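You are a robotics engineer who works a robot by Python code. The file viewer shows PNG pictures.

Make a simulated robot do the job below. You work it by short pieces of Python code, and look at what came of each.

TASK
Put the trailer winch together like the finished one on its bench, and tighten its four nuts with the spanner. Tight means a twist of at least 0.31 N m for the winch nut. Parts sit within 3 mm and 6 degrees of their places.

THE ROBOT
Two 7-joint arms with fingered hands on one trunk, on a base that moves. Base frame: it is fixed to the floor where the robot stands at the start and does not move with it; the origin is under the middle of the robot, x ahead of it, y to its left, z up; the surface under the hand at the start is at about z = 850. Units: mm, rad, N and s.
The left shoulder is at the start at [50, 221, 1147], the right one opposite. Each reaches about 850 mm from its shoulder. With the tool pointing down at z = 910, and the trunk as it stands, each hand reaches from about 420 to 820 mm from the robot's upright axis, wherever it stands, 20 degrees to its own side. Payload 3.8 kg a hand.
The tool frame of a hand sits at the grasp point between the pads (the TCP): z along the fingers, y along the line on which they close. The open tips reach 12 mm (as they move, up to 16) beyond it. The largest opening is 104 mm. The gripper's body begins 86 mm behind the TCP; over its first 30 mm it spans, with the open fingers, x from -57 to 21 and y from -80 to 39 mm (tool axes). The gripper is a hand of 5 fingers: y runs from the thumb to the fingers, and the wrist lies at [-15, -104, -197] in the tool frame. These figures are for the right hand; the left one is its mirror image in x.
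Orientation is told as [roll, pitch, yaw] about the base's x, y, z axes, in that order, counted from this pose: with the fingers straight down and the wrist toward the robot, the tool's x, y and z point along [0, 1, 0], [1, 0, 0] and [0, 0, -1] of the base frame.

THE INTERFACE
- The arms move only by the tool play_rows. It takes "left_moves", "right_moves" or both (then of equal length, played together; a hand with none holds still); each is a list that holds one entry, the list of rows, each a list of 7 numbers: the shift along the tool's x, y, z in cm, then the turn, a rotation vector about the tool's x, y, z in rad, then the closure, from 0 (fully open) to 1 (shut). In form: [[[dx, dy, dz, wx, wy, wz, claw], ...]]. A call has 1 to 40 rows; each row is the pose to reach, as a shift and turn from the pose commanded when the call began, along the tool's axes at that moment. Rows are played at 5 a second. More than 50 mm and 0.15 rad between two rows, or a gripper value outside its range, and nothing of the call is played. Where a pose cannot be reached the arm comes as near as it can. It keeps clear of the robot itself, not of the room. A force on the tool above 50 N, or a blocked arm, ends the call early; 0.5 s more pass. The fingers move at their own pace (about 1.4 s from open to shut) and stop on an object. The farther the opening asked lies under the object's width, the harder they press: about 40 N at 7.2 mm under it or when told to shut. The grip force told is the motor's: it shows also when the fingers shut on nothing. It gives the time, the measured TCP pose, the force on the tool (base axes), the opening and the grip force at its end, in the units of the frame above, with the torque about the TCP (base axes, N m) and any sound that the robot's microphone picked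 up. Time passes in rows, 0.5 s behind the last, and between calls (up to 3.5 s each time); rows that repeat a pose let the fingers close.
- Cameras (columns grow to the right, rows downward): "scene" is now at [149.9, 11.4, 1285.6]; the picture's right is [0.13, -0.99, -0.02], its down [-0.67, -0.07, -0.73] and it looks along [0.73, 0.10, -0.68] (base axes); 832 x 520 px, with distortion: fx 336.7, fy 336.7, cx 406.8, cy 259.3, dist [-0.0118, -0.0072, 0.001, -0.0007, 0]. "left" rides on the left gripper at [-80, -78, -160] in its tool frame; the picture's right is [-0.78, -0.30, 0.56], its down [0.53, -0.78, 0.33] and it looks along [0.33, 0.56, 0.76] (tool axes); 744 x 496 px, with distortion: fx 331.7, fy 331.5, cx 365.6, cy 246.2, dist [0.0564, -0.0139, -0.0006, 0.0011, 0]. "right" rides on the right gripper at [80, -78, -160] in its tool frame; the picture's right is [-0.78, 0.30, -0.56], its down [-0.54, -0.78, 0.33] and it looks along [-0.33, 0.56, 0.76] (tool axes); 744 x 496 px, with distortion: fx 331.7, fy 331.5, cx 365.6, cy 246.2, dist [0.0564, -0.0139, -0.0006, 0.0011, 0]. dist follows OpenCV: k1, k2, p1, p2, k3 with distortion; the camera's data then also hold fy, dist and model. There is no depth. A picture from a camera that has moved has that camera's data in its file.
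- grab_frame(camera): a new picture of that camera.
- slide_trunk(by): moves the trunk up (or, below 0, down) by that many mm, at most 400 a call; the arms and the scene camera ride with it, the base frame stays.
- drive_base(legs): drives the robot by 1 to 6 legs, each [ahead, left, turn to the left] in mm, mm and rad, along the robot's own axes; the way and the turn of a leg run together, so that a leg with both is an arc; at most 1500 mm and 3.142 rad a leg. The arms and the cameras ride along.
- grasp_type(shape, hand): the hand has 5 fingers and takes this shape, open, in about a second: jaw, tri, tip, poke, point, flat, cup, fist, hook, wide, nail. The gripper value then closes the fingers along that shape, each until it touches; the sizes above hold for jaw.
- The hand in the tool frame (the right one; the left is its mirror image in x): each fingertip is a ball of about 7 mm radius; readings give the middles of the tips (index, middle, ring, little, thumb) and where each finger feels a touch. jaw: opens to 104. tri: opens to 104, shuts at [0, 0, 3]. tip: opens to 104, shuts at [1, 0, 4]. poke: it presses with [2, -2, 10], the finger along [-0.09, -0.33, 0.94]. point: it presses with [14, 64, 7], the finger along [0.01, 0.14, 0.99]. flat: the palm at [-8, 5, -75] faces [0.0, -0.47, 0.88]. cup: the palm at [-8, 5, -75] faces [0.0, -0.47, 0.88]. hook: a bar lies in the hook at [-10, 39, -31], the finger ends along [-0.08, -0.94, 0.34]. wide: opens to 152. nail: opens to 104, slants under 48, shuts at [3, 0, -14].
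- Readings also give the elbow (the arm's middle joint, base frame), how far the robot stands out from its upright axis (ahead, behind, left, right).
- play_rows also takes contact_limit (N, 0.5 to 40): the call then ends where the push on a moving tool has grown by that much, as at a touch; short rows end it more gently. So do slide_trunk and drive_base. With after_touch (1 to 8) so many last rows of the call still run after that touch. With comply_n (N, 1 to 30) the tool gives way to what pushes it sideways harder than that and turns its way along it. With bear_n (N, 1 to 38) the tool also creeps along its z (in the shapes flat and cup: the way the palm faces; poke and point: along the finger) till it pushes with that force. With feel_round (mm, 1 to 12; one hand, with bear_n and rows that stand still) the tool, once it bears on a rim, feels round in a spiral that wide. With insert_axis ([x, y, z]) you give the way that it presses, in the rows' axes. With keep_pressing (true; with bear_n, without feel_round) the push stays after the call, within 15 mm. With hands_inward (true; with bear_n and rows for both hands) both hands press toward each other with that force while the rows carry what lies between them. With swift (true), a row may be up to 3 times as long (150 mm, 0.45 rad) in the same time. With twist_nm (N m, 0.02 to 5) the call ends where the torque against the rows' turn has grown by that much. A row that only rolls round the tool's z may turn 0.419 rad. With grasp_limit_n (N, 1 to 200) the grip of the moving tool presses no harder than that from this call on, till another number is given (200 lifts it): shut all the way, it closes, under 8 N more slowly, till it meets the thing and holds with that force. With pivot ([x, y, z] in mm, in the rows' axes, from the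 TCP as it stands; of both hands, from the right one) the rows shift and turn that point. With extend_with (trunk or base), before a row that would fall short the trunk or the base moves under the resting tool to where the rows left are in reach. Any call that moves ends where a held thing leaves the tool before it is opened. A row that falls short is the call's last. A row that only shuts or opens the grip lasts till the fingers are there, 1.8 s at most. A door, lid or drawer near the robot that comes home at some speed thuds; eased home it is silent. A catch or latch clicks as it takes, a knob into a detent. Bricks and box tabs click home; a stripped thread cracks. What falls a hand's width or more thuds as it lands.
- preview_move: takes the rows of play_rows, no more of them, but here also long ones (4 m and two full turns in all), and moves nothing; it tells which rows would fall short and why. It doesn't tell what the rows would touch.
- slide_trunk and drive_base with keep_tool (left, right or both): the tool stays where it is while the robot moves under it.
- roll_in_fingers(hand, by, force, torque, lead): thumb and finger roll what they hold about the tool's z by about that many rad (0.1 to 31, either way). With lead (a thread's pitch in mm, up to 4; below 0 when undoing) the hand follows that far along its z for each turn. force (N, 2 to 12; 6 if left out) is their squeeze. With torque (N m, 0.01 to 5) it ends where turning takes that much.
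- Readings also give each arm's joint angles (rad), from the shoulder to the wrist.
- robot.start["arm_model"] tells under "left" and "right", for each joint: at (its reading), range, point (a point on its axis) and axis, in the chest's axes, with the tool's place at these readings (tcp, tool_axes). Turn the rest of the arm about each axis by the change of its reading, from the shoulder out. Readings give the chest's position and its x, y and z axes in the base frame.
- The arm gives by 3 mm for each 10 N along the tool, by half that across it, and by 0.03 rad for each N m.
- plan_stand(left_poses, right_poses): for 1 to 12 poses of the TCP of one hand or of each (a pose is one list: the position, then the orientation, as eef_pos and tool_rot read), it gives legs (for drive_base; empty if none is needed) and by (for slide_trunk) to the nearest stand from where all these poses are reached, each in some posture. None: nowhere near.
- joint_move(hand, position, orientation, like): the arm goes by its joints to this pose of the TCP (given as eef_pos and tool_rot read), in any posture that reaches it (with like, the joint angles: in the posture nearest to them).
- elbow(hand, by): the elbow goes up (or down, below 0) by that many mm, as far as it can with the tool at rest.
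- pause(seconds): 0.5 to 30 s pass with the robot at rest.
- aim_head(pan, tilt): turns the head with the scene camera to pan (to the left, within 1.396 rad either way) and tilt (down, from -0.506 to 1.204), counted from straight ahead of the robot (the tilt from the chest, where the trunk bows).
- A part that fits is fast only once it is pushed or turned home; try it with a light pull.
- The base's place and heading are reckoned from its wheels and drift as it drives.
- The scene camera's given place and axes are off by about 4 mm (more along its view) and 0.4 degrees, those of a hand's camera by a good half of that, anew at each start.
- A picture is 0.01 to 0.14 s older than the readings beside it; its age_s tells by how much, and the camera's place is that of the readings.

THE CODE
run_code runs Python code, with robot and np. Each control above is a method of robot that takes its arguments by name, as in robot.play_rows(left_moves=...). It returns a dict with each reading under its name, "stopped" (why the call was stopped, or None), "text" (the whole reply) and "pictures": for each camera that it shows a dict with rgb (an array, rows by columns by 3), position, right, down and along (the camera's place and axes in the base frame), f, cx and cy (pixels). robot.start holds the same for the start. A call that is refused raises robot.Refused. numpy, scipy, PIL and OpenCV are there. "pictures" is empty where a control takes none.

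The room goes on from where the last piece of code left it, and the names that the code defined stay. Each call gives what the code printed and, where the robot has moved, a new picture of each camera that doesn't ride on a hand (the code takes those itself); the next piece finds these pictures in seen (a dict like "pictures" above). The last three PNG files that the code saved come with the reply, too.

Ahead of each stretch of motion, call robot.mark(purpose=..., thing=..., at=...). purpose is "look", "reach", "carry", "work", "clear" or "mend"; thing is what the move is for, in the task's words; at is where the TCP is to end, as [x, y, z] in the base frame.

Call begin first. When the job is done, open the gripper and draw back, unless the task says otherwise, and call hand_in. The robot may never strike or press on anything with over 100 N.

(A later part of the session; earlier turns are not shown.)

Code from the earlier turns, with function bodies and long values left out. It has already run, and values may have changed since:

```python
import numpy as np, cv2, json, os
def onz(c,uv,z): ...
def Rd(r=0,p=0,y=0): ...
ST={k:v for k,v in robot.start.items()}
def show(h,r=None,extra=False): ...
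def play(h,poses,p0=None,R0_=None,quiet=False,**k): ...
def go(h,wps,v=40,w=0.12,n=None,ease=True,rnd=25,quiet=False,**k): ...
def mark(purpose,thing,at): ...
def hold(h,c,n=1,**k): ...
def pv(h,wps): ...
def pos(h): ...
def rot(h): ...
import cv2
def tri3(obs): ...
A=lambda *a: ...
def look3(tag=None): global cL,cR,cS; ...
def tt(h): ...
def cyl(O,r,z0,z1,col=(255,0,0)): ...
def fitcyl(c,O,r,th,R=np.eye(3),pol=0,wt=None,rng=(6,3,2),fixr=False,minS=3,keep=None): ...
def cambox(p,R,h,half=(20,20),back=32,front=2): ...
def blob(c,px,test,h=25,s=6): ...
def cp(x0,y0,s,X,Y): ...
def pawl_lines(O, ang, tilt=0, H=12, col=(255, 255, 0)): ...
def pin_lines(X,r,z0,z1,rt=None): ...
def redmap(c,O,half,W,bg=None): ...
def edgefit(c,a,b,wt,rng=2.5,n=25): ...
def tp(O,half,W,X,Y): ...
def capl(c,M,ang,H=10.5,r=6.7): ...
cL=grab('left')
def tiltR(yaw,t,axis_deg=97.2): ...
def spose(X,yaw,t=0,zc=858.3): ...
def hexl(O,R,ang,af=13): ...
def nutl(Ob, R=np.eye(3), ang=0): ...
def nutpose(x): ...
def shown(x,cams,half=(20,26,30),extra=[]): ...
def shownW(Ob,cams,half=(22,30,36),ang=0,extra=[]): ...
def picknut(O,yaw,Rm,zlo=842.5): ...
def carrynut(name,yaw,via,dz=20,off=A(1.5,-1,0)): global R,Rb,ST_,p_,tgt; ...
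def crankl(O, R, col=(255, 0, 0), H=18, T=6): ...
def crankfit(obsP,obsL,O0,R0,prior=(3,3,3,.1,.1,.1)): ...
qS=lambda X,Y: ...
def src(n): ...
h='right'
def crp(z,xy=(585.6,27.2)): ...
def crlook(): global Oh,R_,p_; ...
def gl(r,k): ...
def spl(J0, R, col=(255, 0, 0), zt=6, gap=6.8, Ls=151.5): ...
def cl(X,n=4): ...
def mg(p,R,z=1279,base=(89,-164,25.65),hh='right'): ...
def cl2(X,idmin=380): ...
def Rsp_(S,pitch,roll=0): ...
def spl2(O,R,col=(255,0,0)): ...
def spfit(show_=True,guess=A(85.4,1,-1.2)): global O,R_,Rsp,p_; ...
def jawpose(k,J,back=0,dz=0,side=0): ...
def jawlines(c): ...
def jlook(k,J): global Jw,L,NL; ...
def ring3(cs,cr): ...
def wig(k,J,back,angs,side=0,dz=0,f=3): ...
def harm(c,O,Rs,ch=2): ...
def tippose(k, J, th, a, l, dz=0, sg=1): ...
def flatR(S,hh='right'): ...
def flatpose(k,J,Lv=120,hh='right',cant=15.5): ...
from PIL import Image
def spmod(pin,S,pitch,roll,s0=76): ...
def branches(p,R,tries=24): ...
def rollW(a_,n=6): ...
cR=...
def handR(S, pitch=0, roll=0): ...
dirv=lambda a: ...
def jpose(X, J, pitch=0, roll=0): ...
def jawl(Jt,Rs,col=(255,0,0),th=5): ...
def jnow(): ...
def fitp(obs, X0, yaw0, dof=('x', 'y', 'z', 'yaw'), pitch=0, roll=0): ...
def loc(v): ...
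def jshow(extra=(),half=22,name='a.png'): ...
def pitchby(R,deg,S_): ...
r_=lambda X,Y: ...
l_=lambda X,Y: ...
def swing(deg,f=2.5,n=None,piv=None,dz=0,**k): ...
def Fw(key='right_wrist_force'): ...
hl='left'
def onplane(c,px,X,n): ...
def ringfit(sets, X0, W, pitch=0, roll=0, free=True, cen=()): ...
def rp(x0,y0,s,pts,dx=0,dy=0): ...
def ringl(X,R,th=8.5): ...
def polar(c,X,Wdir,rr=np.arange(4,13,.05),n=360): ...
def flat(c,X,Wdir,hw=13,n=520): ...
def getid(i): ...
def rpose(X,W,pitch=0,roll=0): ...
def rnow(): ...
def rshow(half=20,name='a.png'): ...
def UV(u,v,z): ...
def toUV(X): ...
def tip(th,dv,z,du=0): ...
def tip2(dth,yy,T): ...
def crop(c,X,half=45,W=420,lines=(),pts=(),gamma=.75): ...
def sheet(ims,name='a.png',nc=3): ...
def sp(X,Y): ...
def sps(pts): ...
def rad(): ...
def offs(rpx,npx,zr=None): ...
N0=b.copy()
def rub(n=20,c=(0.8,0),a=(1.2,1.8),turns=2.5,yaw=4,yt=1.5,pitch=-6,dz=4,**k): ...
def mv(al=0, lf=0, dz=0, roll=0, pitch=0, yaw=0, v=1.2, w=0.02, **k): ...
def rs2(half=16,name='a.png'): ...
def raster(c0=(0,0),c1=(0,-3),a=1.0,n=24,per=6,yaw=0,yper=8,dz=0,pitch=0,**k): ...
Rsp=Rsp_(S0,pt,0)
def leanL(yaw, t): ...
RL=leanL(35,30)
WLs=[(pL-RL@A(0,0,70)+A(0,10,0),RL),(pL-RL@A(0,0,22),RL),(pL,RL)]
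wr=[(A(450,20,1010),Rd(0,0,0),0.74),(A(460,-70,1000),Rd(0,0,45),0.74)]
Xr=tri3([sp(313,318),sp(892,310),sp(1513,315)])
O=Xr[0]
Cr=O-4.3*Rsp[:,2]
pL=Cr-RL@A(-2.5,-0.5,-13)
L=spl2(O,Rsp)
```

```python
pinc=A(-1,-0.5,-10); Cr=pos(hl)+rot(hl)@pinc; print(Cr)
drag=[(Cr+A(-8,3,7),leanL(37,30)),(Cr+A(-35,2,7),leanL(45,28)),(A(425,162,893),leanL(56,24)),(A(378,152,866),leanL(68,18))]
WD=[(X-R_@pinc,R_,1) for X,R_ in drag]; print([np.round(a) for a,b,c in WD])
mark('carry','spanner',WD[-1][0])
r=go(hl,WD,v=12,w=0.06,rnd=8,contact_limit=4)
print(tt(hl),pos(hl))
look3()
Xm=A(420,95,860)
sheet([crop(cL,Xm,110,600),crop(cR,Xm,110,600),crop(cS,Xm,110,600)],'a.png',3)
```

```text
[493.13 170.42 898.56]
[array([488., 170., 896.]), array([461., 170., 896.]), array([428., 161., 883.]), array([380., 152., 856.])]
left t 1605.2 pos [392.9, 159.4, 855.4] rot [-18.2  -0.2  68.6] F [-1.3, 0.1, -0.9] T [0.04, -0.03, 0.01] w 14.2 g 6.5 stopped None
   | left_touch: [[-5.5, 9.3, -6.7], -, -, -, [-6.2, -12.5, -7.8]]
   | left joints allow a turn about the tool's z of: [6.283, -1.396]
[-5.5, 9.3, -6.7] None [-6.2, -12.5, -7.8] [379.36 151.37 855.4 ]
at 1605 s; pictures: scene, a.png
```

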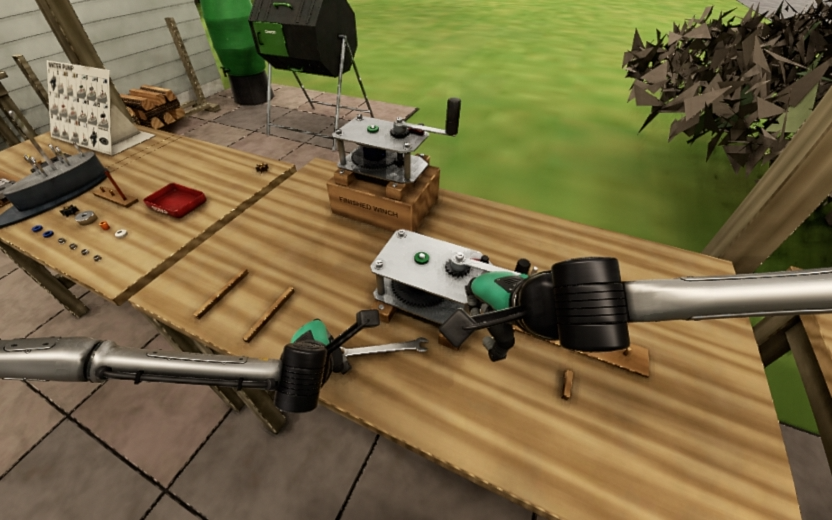

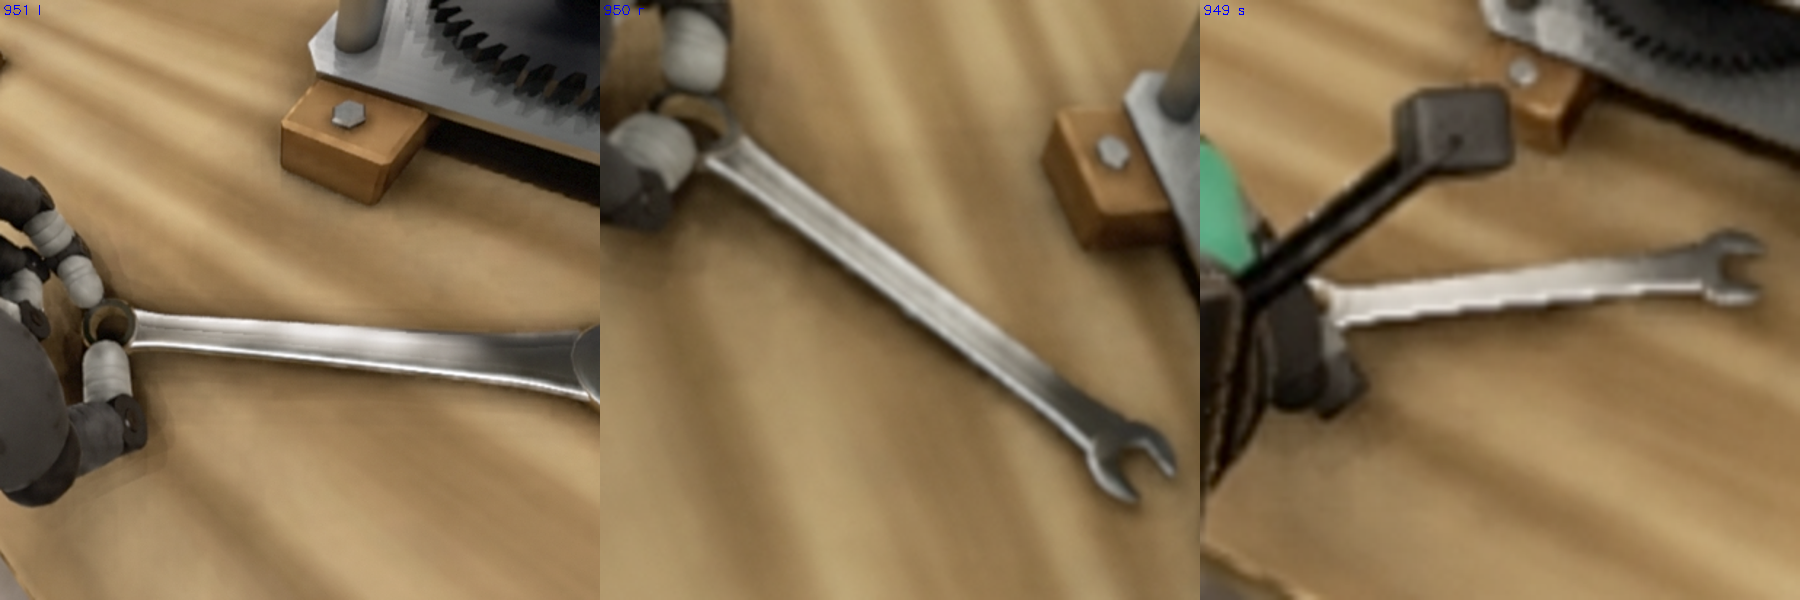

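```python
p=pos(hl); R=rot(hl)
r=go(hl,[(p+A(0,0,-9.5),R,1)],v=4,contact_limit=2.5)
p=pos(hl)
mark('clear','spanner',A(440,290,1010))
r=play(hl,[(p,R,0.8),(p,R,0.68),(p+A(0,0,4),R,0.64),(p+A(-3,2,16),R,0.64),(p+A(-5,5,34),R,0.64)])
look3()
cLr=cL
r=go(hl,[(A(390,210,950),Rd(0,0,20),0.7),(A(440,290,1010),Rd(0,0,-52),0.7)],v=32,w=0.125,rnd=20)
look3()
Xm=A(420,95,860)
sheet([crop(cLr,Xm,110,600),crop(cR,Xm,110,600),crop(cS,Xm,110,600)],'a.png',3)
```

```text
left t 1606.7 pos [394.4, 158.9, 848.2] rot [-18.2  -0.2  68.5] F [-0.4, -0.1, 1.1] T [0.0, 0.01, 0.0] w 14.3 g 6.9 stopped stopped in row 5 (left hand): the force on the tool changed by as much as was asked; the commanded pose now lies on the row's line, as far along as the tool got
   | left_touch: [[-5.0, 8.9, -6.9], -, -, -, [-6.4, -13.1, -8.4]]
   | left joints allow a turn about the tool's z of: [6.283, -1.396]
   | stopped in row 5 (left hand): the force on the tool changed by as much as was asked; the commanded pose now lies on the row's line, as far along as the tool got
left t 1609.0 pos [388.1, 163.0, 882.4] rot [-18.3  -0.2  69.2] F [0.0, 1.0, -0.4] T [-0.03, 0.02, 0.01] w 37.8 g 0.2 stopped None
   | left joints allow a turn about the tool's z of: [6.283, -1.222]
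left t 1613.4 pos [453.6, 298.0, 1009.7] rot [ -0.3   0.1 -51.3] F [-0.2, 0.3, 0.2] T [0.01, -0.01, 0.02] w 32.4 g 0.2 stopped None
   | left joints allow a turn about the tool's z of: [1.92, -3.84]
at 1613 s; pictures: scene, a.png
```

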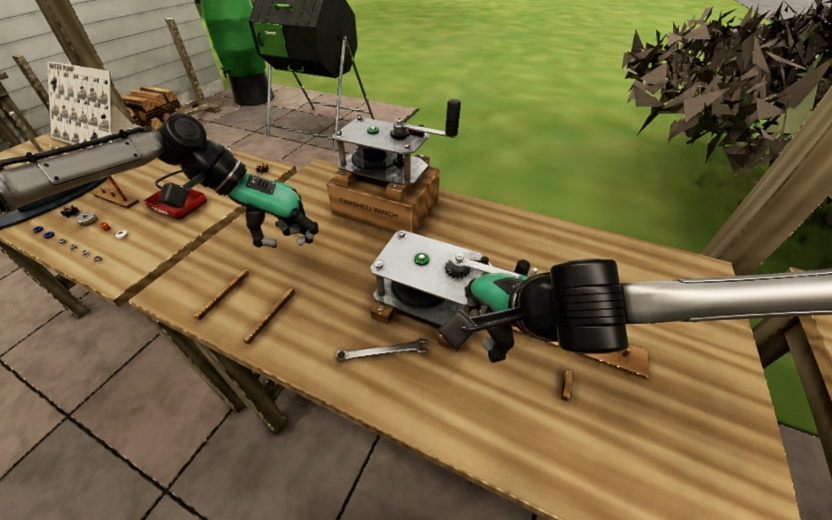

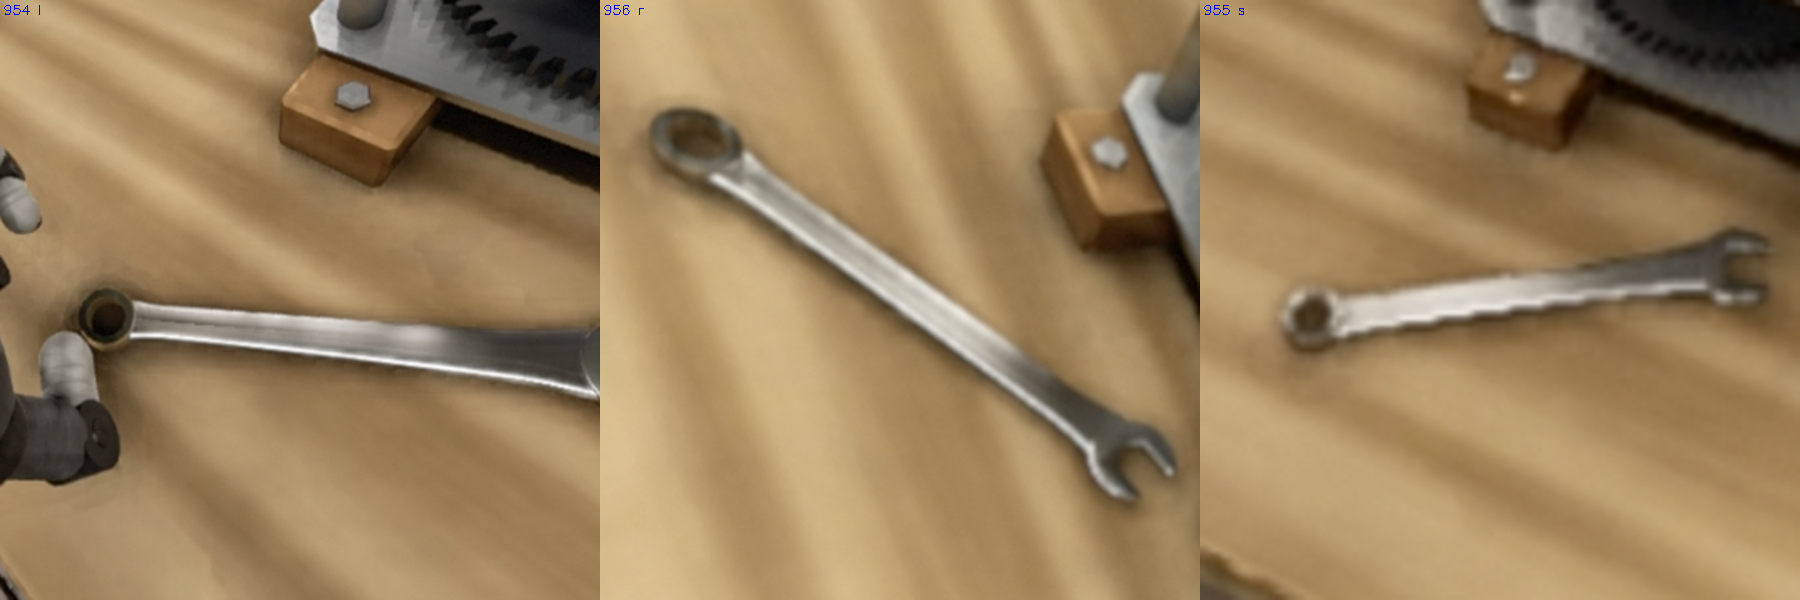

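```python
a=np.mean([onz(*sp(107,317),858.5),onz(*sp(696,140),858.5),onz(*sp(1312,315),858.5)],0); b=np.mean([onz(*sp(1141,467),856),onz(*sp(1745,268),856)],0)
print(a,b,np.linalg.norm(a-b),'foot',onz(*sp(378,184),850),onz(*sp(1088,248),850))
O=a; S0=np.degrees(np.arctan2(*(b-a)[1::-1]))+1; Rsp=Rsp_(S0,0,0); print(S0)
G=O+Rsp@A(78,0,0); G[2]=857.4
Rg=Rd(0,0,S0+90); tg=G-Rg@A(3,-1,-14.4); print(tg,tg+Rg@A(3,56,-25))
mark('reach','spanner',tg)
wps=[(tg+A(-12,-25,110),Rg,0.76),(tg+A(-2,-2,45),Rg,0.76),(tg+A(0,0,17),Rg,0.76)]
t=pv(h,[(a_,b_) for a_,b_,c in wps]); print(t)
r=go(h,wps,v=26,rnd=12)
look3(); L=spl2(O,Rsp); print(pos(h),ST['right_fingertips'],np.round(ST['right_joint angles'],2))
sheet([crop(cR,O+Rsp@A(45,0,0),70,600,L),crop(cL,O+Rsp@A(76,0,0),110,600,L),crop(cS,O+Rsp@A(76,0,0),110,600,L)],'a.png',3)
```

```text
[381.03 147.97 858.5 ] [478.61  32.07 856.  ] 151.52837270168027 foot [487.09 114.91 850.  ] [488.09 120.51 850.  ]
-48.90530129622384
[435.02  87.59 843.  ] [475.25 126.66 868.  ]
every row is in reach
right t 1616.0 pos [449.5, 96.4, 859.0] rot [-0.1  0.2 42.2] F [-0.4, 0.3, 0.0] T [0.0, 0.0, -0.02] w 25.1 g 0.0 stopped None
   | right joints allow a turn about the tool's z of: [1.745, -0.873]
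[435.06  87.56 859.  ] [[3.7, 19.6, -12.8], [-9.2, -3.8, -48.0], [-25.2, -7.1, -54.6], [-35.9, -8.4, -61.8], [3.2, -21.4, -14.6]] [ 1.43  0.19 -2.05  1.68 -2.56  1.04 -1.45]
at 1616 s; pictures: scene, a.png
```

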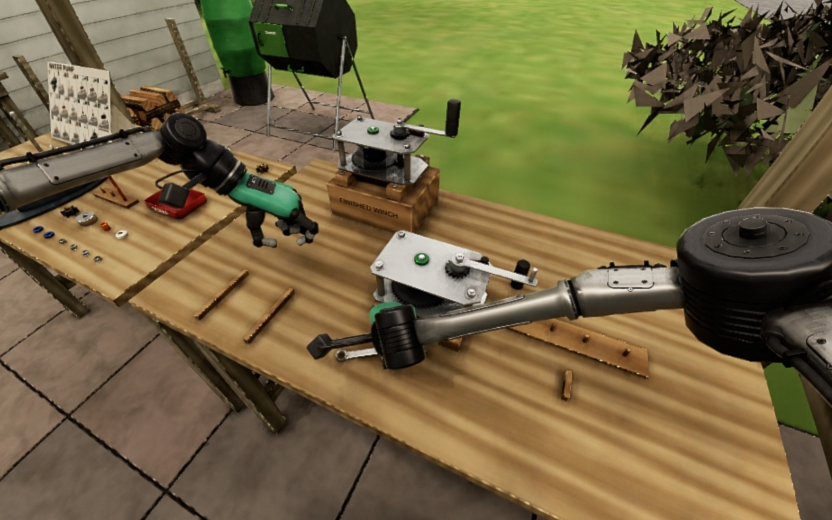

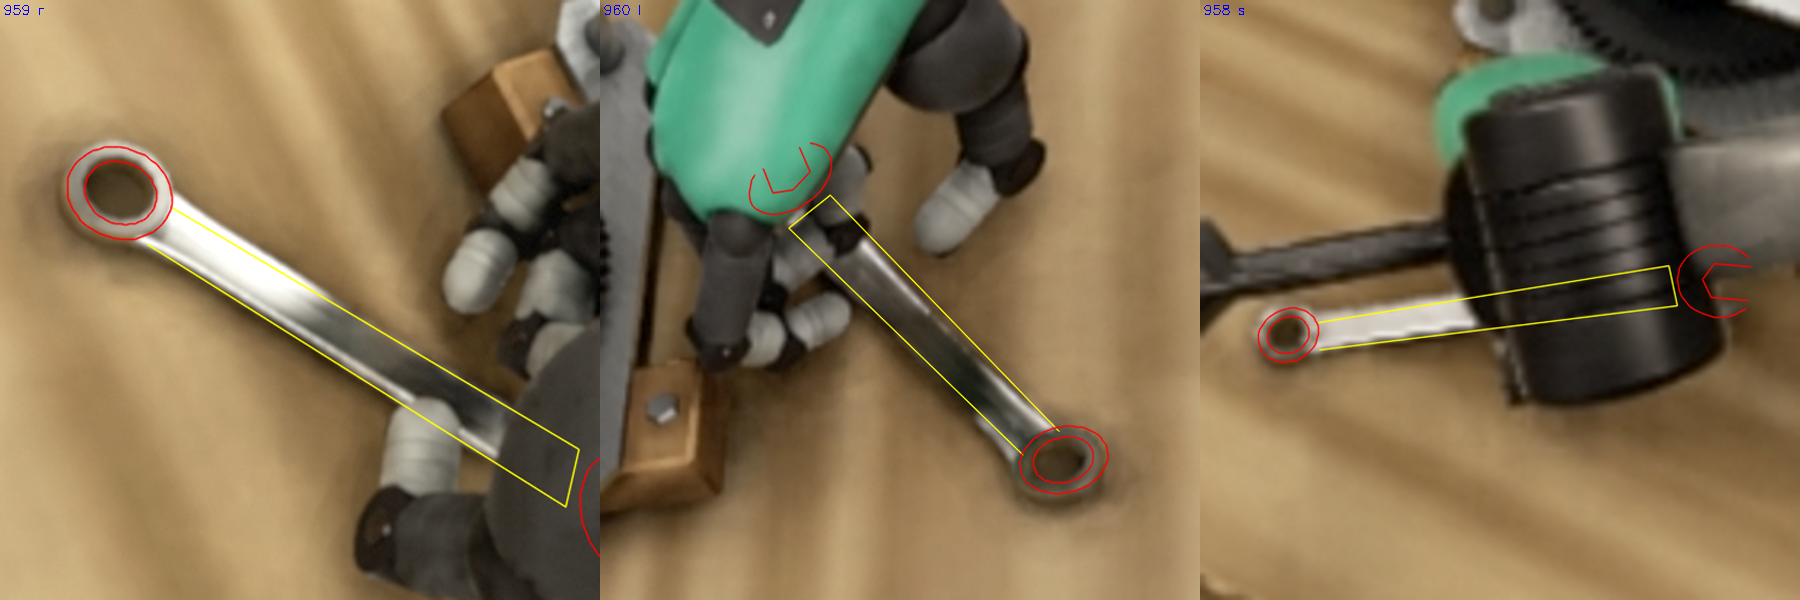

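```python
def nailpick(hh,tg2,Rg,cl=0.76,lift=30):
    r=go(hh,[(tg2+A(0,0,2.5),Rg,cl)],v=8,contact_limit=4,quiet=True)
    r=hold(hh,cl,2,bear_n=3,quiet=True)
    r=hold(hh,1,5,bear_n=3,grasp_limit_n=5)
    p=pos(hh); R=rot(hh)
    if ST[hh+'_gripper_width']>5 and lift: r=go(hh,[(p+A(0,0,lift),R,1)],v=7)
    return p
p=nailpick(h,tg+Rg@A(0,0.4,0),Rg)
print(tt(h),ST['right_fingertips'])
look3()
O1=O+(pos(h)-p); L=spl2(O1,Rsp)
sheet([crop(cR,O1,20,600),crop(cL,O1,20,600),crop(cR,O1+Rsp@A(45,0,0),70,600,L)],'a.png',3)
Wn=171.4; RT3=A(81.4,-1,-12.3); RS3=Rd(0,0,0).T@Rsp_(90,0,0)
p1,R1=rpose(N0+A(0,0,20),Wn)
wps=[(A(440,90,960),Rd(0,0,48),1),(A(470,100,1005),Rd(0,0,58),1),(p1+A(-25,-5,18),R1,1),(p1,R1,1)]
for a,b,c in wps: print(np.round(a),'ring',np.round(a+b@RT3),'jaw',np.round(a+b@A(-80,0,-9)))
print(pv(h,[(a,b) for a,b,c in wps]+[rpose(N0,Wn),rpose(N0,145)]))
```

```text
right t 1620.6 pos [450.1, 97.3, 843.5] rot [-0.1 -0.4 41.8] F [0.3, -0.8, 0.9] T [-0.01, 0.03, 0.0] w 7.4 g 5.3 stopped None
   | left_mean force: [0.01, -0.05, 0.16]
   | right_mean force: [0.07, -1.05, 3.76]
   | right_touch: [[2.1, 5.4, -10.2], -, -, -, [2.9, -8.0, -10.6]]
   | right joints allow a turn about the tool's z of: [1.745, -1.047]
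right t 1622.4 pos [450.1, 97.3, 873.5] rot [-0.1 -0.4 41.8] F [-0.5, 0.1, 0.1] T [-0.01, 0.0, -0.01] w 6.7 g 5.5 stopped None
   | right_touch: [[1.4, 4.2, -9.7], -, -, -, [1.8, -8.8, -9.0]]
   | right joints allow a turn about the tool's z of: [1.92, -0.873]
[1.4, 4.2, -9.7] None [1.8, -8.8, -9.0] [[4.9, 10.4, -12.7], [-8.2, -3.1, -56.9], [-25.1, -6.5, -64.3], [-37.0, -5.6, -68.9], [2.2, -14.5, -14.9]]
[440.  90. 960.] ring [379. 144. 972.] jaw [499.  36. 969.]
[ 470.  100. 1005.] ring [ 400.  142. 1017.] jaw [ 538.   58. 1014.]
[579. 140. 997.] ring [ 498.  151. 1009.] jaw [ 658.  128. 1006.]
[604. 145. 979.] ring [523. 156. 991.] jaw [683. 133. 988.]
right hand would fall short: row 3, 4, 5, 6 (row 3: joint 7 at its end (1 is at the shoulder); short by 17.0 mm and 0.052 rad; another posture of the arm reaches the last pose; with extend_with the robot looks for a place from which the rows are in reach)
at 1622 s; pictures: scene, a.png
```

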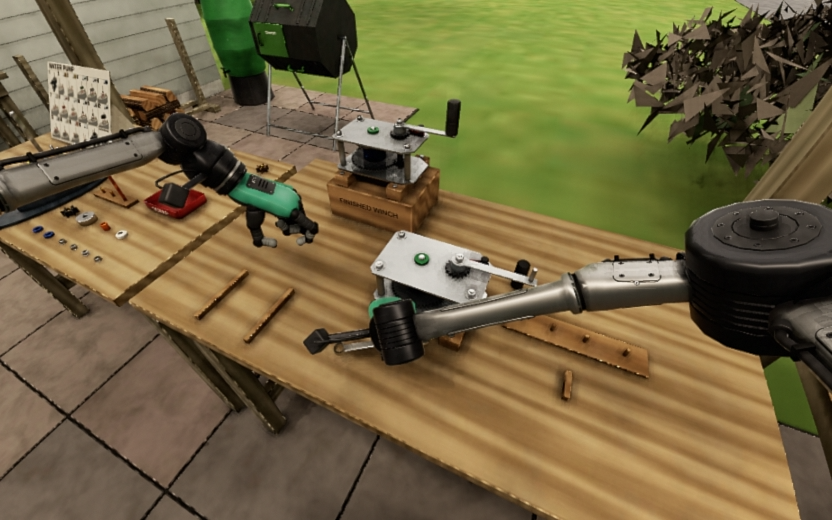

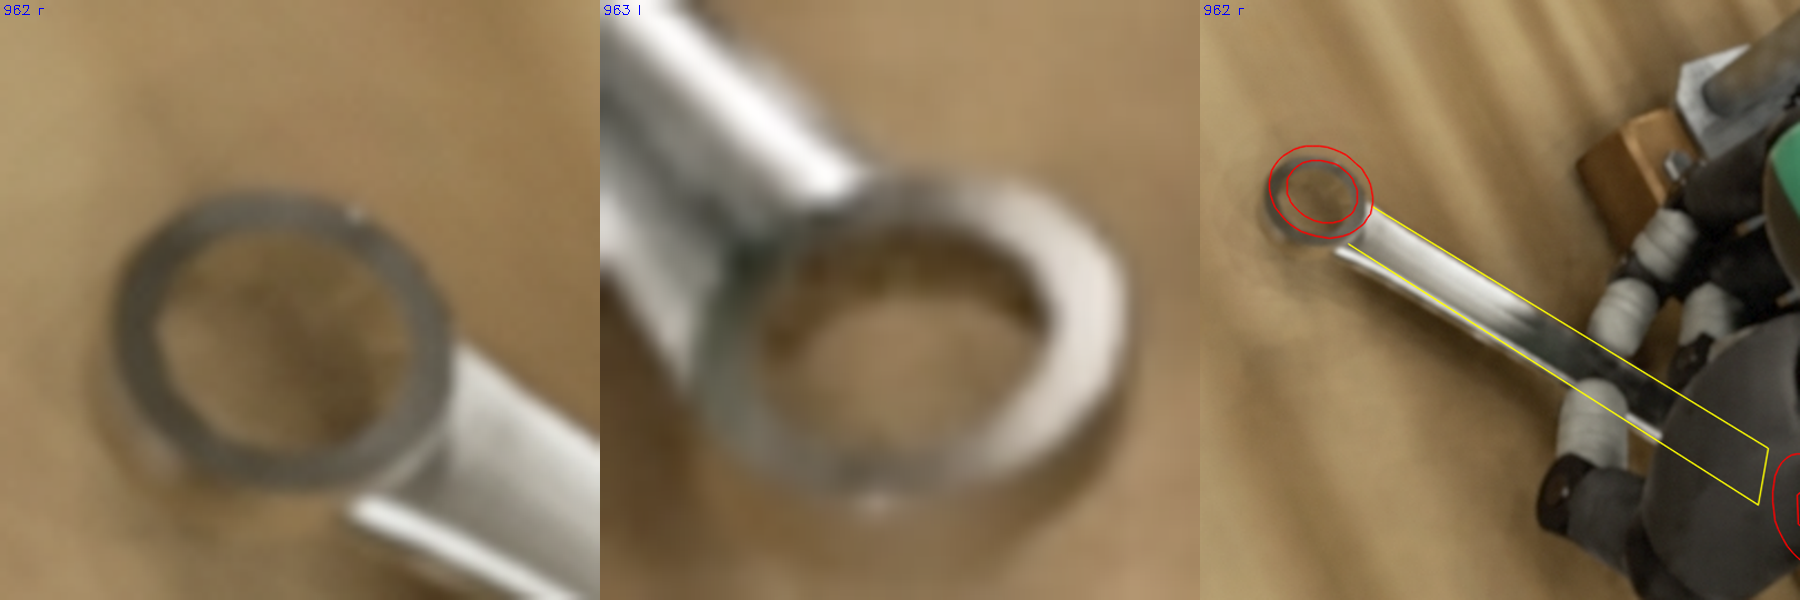

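```python
cS,cL,cR=look3()
show('right'); show('left')
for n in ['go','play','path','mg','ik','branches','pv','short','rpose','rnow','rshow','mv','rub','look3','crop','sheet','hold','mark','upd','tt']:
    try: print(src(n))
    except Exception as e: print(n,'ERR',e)
```

```text
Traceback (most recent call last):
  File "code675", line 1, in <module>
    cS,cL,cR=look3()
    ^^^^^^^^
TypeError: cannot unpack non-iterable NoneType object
at 1622 s; pictures: none, as the robot has not moved
```

```python
show('right'); show('left')
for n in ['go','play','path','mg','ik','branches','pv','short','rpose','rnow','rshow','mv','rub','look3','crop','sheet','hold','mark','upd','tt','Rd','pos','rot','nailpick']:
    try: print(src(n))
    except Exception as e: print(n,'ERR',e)
```

```text
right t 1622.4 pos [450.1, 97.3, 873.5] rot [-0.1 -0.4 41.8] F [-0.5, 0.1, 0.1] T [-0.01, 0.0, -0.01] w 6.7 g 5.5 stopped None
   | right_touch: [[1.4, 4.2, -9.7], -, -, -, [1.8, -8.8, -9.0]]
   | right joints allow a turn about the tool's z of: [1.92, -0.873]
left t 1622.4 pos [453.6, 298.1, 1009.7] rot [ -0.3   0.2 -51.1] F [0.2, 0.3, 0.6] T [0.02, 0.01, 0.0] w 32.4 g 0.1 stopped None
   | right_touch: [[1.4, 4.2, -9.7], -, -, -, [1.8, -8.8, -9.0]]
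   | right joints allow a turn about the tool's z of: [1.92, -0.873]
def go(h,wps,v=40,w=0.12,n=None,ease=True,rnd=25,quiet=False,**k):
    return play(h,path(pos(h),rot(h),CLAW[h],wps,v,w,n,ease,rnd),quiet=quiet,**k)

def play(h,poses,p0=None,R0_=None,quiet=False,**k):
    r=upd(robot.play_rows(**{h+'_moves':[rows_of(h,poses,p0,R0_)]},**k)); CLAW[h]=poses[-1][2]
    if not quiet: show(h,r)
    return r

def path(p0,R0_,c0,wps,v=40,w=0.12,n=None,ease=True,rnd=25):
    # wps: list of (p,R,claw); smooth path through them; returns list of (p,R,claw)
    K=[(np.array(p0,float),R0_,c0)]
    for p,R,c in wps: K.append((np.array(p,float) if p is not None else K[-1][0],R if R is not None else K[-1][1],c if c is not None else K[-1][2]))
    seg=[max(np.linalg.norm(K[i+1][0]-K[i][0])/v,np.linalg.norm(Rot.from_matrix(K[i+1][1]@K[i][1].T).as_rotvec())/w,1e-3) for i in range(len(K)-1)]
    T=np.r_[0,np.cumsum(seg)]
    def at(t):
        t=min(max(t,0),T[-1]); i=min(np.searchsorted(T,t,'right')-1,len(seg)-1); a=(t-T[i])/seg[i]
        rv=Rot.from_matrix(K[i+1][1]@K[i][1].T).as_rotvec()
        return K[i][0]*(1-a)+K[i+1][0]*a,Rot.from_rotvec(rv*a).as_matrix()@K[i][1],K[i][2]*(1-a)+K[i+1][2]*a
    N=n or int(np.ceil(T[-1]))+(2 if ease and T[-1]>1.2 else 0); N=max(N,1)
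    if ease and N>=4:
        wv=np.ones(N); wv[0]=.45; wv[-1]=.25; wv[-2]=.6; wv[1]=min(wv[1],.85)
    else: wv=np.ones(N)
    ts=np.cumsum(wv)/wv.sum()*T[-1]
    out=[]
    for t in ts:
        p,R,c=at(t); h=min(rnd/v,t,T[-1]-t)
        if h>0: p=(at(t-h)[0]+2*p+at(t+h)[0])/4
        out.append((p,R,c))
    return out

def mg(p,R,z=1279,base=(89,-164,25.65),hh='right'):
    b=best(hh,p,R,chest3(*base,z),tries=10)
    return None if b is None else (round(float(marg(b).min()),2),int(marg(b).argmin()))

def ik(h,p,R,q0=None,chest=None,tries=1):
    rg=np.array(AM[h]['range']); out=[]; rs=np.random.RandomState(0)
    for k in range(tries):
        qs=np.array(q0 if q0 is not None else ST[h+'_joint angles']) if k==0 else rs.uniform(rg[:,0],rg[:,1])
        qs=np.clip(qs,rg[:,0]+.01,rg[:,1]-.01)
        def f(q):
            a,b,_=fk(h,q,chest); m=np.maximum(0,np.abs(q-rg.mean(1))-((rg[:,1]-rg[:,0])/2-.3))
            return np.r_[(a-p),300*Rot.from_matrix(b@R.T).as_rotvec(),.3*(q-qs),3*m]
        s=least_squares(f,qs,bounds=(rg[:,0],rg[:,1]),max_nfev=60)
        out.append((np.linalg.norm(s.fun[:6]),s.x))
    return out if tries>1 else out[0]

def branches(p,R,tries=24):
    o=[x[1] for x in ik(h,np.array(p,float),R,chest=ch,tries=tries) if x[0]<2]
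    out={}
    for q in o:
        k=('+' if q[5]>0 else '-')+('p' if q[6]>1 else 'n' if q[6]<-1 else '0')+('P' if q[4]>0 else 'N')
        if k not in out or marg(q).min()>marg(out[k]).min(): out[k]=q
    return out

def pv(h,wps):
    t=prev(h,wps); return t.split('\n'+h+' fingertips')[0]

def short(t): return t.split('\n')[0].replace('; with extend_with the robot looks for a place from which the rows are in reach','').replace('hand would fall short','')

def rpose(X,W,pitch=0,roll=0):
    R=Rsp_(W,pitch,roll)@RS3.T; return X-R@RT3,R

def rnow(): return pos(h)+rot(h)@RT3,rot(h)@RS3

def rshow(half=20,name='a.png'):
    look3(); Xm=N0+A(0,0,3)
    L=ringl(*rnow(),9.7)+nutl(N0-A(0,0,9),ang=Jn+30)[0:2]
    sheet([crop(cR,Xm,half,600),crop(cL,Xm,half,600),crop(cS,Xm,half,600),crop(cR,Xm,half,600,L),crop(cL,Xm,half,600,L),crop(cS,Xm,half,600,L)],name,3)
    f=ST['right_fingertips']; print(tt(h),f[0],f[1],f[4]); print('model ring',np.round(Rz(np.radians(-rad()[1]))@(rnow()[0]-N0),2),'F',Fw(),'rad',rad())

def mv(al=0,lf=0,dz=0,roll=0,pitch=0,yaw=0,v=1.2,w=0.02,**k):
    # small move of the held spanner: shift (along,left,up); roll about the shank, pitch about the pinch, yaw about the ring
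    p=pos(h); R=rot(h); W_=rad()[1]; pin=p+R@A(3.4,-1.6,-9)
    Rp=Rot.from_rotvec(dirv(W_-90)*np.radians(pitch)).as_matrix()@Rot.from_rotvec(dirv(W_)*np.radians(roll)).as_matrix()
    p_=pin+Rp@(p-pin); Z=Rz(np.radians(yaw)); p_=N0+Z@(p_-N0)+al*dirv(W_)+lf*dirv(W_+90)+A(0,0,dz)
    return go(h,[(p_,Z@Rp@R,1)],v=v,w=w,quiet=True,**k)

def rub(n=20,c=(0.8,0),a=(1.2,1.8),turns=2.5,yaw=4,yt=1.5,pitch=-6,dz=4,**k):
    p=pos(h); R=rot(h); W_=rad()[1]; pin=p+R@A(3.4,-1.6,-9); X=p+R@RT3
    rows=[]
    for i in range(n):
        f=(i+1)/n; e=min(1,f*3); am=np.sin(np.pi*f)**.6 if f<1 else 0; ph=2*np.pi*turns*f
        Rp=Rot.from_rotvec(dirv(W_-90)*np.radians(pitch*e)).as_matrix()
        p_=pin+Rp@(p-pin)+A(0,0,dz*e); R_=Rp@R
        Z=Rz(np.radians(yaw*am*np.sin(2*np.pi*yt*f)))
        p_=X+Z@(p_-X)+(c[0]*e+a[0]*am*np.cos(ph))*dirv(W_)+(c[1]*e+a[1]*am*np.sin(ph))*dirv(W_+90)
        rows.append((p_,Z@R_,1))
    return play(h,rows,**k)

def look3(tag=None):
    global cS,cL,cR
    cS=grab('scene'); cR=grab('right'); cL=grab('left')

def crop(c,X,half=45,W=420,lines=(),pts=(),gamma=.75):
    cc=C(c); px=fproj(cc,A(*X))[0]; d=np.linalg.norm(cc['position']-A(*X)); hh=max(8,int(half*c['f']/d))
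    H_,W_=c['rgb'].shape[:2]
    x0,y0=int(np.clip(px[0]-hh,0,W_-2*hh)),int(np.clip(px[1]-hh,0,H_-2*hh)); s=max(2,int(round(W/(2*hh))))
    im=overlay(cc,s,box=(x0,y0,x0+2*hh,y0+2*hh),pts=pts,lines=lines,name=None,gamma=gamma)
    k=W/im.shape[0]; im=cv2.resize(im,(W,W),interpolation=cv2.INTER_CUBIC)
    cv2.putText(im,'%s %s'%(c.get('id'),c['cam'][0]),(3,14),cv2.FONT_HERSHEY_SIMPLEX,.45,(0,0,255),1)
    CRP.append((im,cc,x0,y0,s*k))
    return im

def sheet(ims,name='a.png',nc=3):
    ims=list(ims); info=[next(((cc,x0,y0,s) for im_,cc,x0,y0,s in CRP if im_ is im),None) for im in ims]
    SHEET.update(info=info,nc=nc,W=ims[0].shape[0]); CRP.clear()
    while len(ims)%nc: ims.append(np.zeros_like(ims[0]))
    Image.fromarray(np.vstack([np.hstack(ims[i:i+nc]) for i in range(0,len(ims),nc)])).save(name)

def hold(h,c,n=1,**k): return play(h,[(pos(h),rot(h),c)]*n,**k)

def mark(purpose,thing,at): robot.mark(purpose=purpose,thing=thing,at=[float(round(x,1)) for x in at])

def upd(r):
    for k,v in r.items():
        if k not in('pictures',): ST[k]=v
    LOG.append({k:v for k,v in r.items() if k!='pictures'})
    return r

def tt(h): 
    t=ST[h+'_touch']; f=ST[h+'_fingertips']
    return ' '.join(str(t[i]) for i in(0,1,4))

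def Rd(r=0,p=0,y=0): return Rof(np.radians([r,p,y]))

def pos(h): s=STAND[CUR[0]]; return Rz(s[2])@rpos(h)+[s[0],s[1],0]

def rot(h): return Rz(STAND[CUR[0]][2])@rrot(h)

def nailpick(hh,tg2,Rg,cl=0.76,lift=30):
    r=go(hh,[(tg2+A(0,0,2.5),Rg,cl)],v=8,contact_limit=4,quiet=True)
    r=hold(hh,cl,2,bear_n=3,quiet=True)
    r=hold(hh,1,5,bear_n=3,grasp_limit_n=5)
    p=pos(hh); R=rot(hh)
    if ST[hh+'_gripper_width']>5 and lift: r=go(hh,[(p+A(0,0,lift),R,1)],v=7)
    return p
at 1622 s; pictures: none, as the robot has not moved
```

```python
look3()
for n,c in (('s',cS),('l',cL),('r',cR)):
    im=cv2.resize(c['rgb'],None,fx=2,fy=2,interpolation=cv2.INTER_CUBIC)
    Image.fromarray(im).save(n+'.png')
print(ST['text'][:2500])
print(robot.start['text'][:3000])
```

```text
time: 1622.4
left_eef_pos: [453.6, 298.1, 1009.7]
left_tool_rot: [-0.005, 0.003, -0.892]
left_wrist_force: [0.2, 0.3, 0.6]
left_wrist_torque: [0.02, 0.01, 0.0]
left_gripper_width: 32.4
left_gripper_force: 0.1
left_shape: nail
left_fingertips: [[-2.1, 23.1, -13.2], [8.4, -3.8, -47.4], [24.9, -6.6, -54.8], [36.0, -7.8, -61.8], [-2.0, -24.7, -15.0]]
left_joint angles: [1.501, 1.016, -1.634, 1.384, 2.142, -1.107, -1.171]
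left_elbow: [81.4, 331.3, 1257.8]
right_eef_pos: [450.1, 97.3, 873.5]
right_tool_rot: [-0.002, -0.007, 0.729]
right_wrist_force: [-0.5, 0.1, 0.1]
right_wrist_torque: [-0.01, 0.0, -0.01]
right_gripper_width: 6.7
right_gripper_force: 5.5
right_shape: nail
right_fingertips: [[4.9, 10.4, -12.7], [-8.2, -3.1, -56.9], [-25.1, -6.5, -64.3], [-37.0, -5.6, -68.9], [2.2, -14.5, -14.9]]
right_touch: [[1.4, 4.2, -9.7], -, -, -, [1.8, -8.8, -9.0]]
right_joint angles: [1.456, 0.201, -2.037, 1.714, -2.545, 1.072, -1.452]
right_elbow: [497.3, -253.5, 1221.5]
right joints allow a turn about the tool's z of: [1.92, -0.873]
trunk travel left (down, up): [-348.0, 108.0]
robot x, y, heading: [107.3, -159.8, 0.462]
stands out: [582.0, 368.0, 517.0, 343.0]
chest position: [89.3, -173.0, 1279.5]
chest axes: [[0.8942, 0.4467, -0.0315], [-0.4469, 0.8946, -0.0002], [0.0281, 0.0142, 0.9995]]
head pan, tilt: [0.099, 0.752]
time: 0.0
left_eef_pos: [539.6, 244.7, 1171.1]
left_tool_rot: [-0.001, 0.002, -0.001]
left_wrist_force: [0.2, 0.1, -0.2]
left_wrist_torque: [-0.01, -0.04, 0.02]
left_gripper_width: 103.7
left_gripper_force: 0.1
left_shape: jaw
left_fingertips: [[-5.9, 57.9, 2.5], [10.8, 58.4, 3.8], [27.9, 59.5, 0.0], [42.5, 57.2, -19.3], [0.9, -58.7, 1.7]]
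left_joint angles: [1.426, 0.658, -0.452, 1.742, 0.887, -2.011, 0.515]
left_elbow: [287.3, 389.4, 1104.3]
right_eef_pos: [549.7, -149.5, 1241.9]
right_tool_rot: [-0.001, 0.001, 0.0]
right_wrist_force: [-0.6, -0.1, 0.6]
right_wrist_torque: [0.0, 0.03, -0.01]
right_gripper_width: 103.5
right_gripper_force: 0.0
right_shape: jaw
right_fingertips: [[6.7, 58.3, 2.4], [-10.9, 58.8, 4.0], [-28.8, 59.1, 0.5], [-43.3, 56.6, -18.9], [0.4, -59.1, 2.2]]
right_joint angles: [1.916, 0.569, -0.949, 1.497, -1.986, 1.888, -2.396]
right_elbow: [301.1, -360.0, 1218.3]
trunk travel left (down, up): [-225.0, 231.0]
robot x, y, heading: [-1.9, -1.5, 0.0]
stands out: [626.0, 316.0, 468.0, 438.0]
chest position: [10.8, 0.2, 1152.0]
chest axes: [[0.99, 0.0, -0.1411], [0.0, 1.0, 0.0], [0.1411, 0.0, 0.99]]
head pan, tilt: [0.127, 0.606]
at 1622 s; pictures: s.png, l.png, r.png
```

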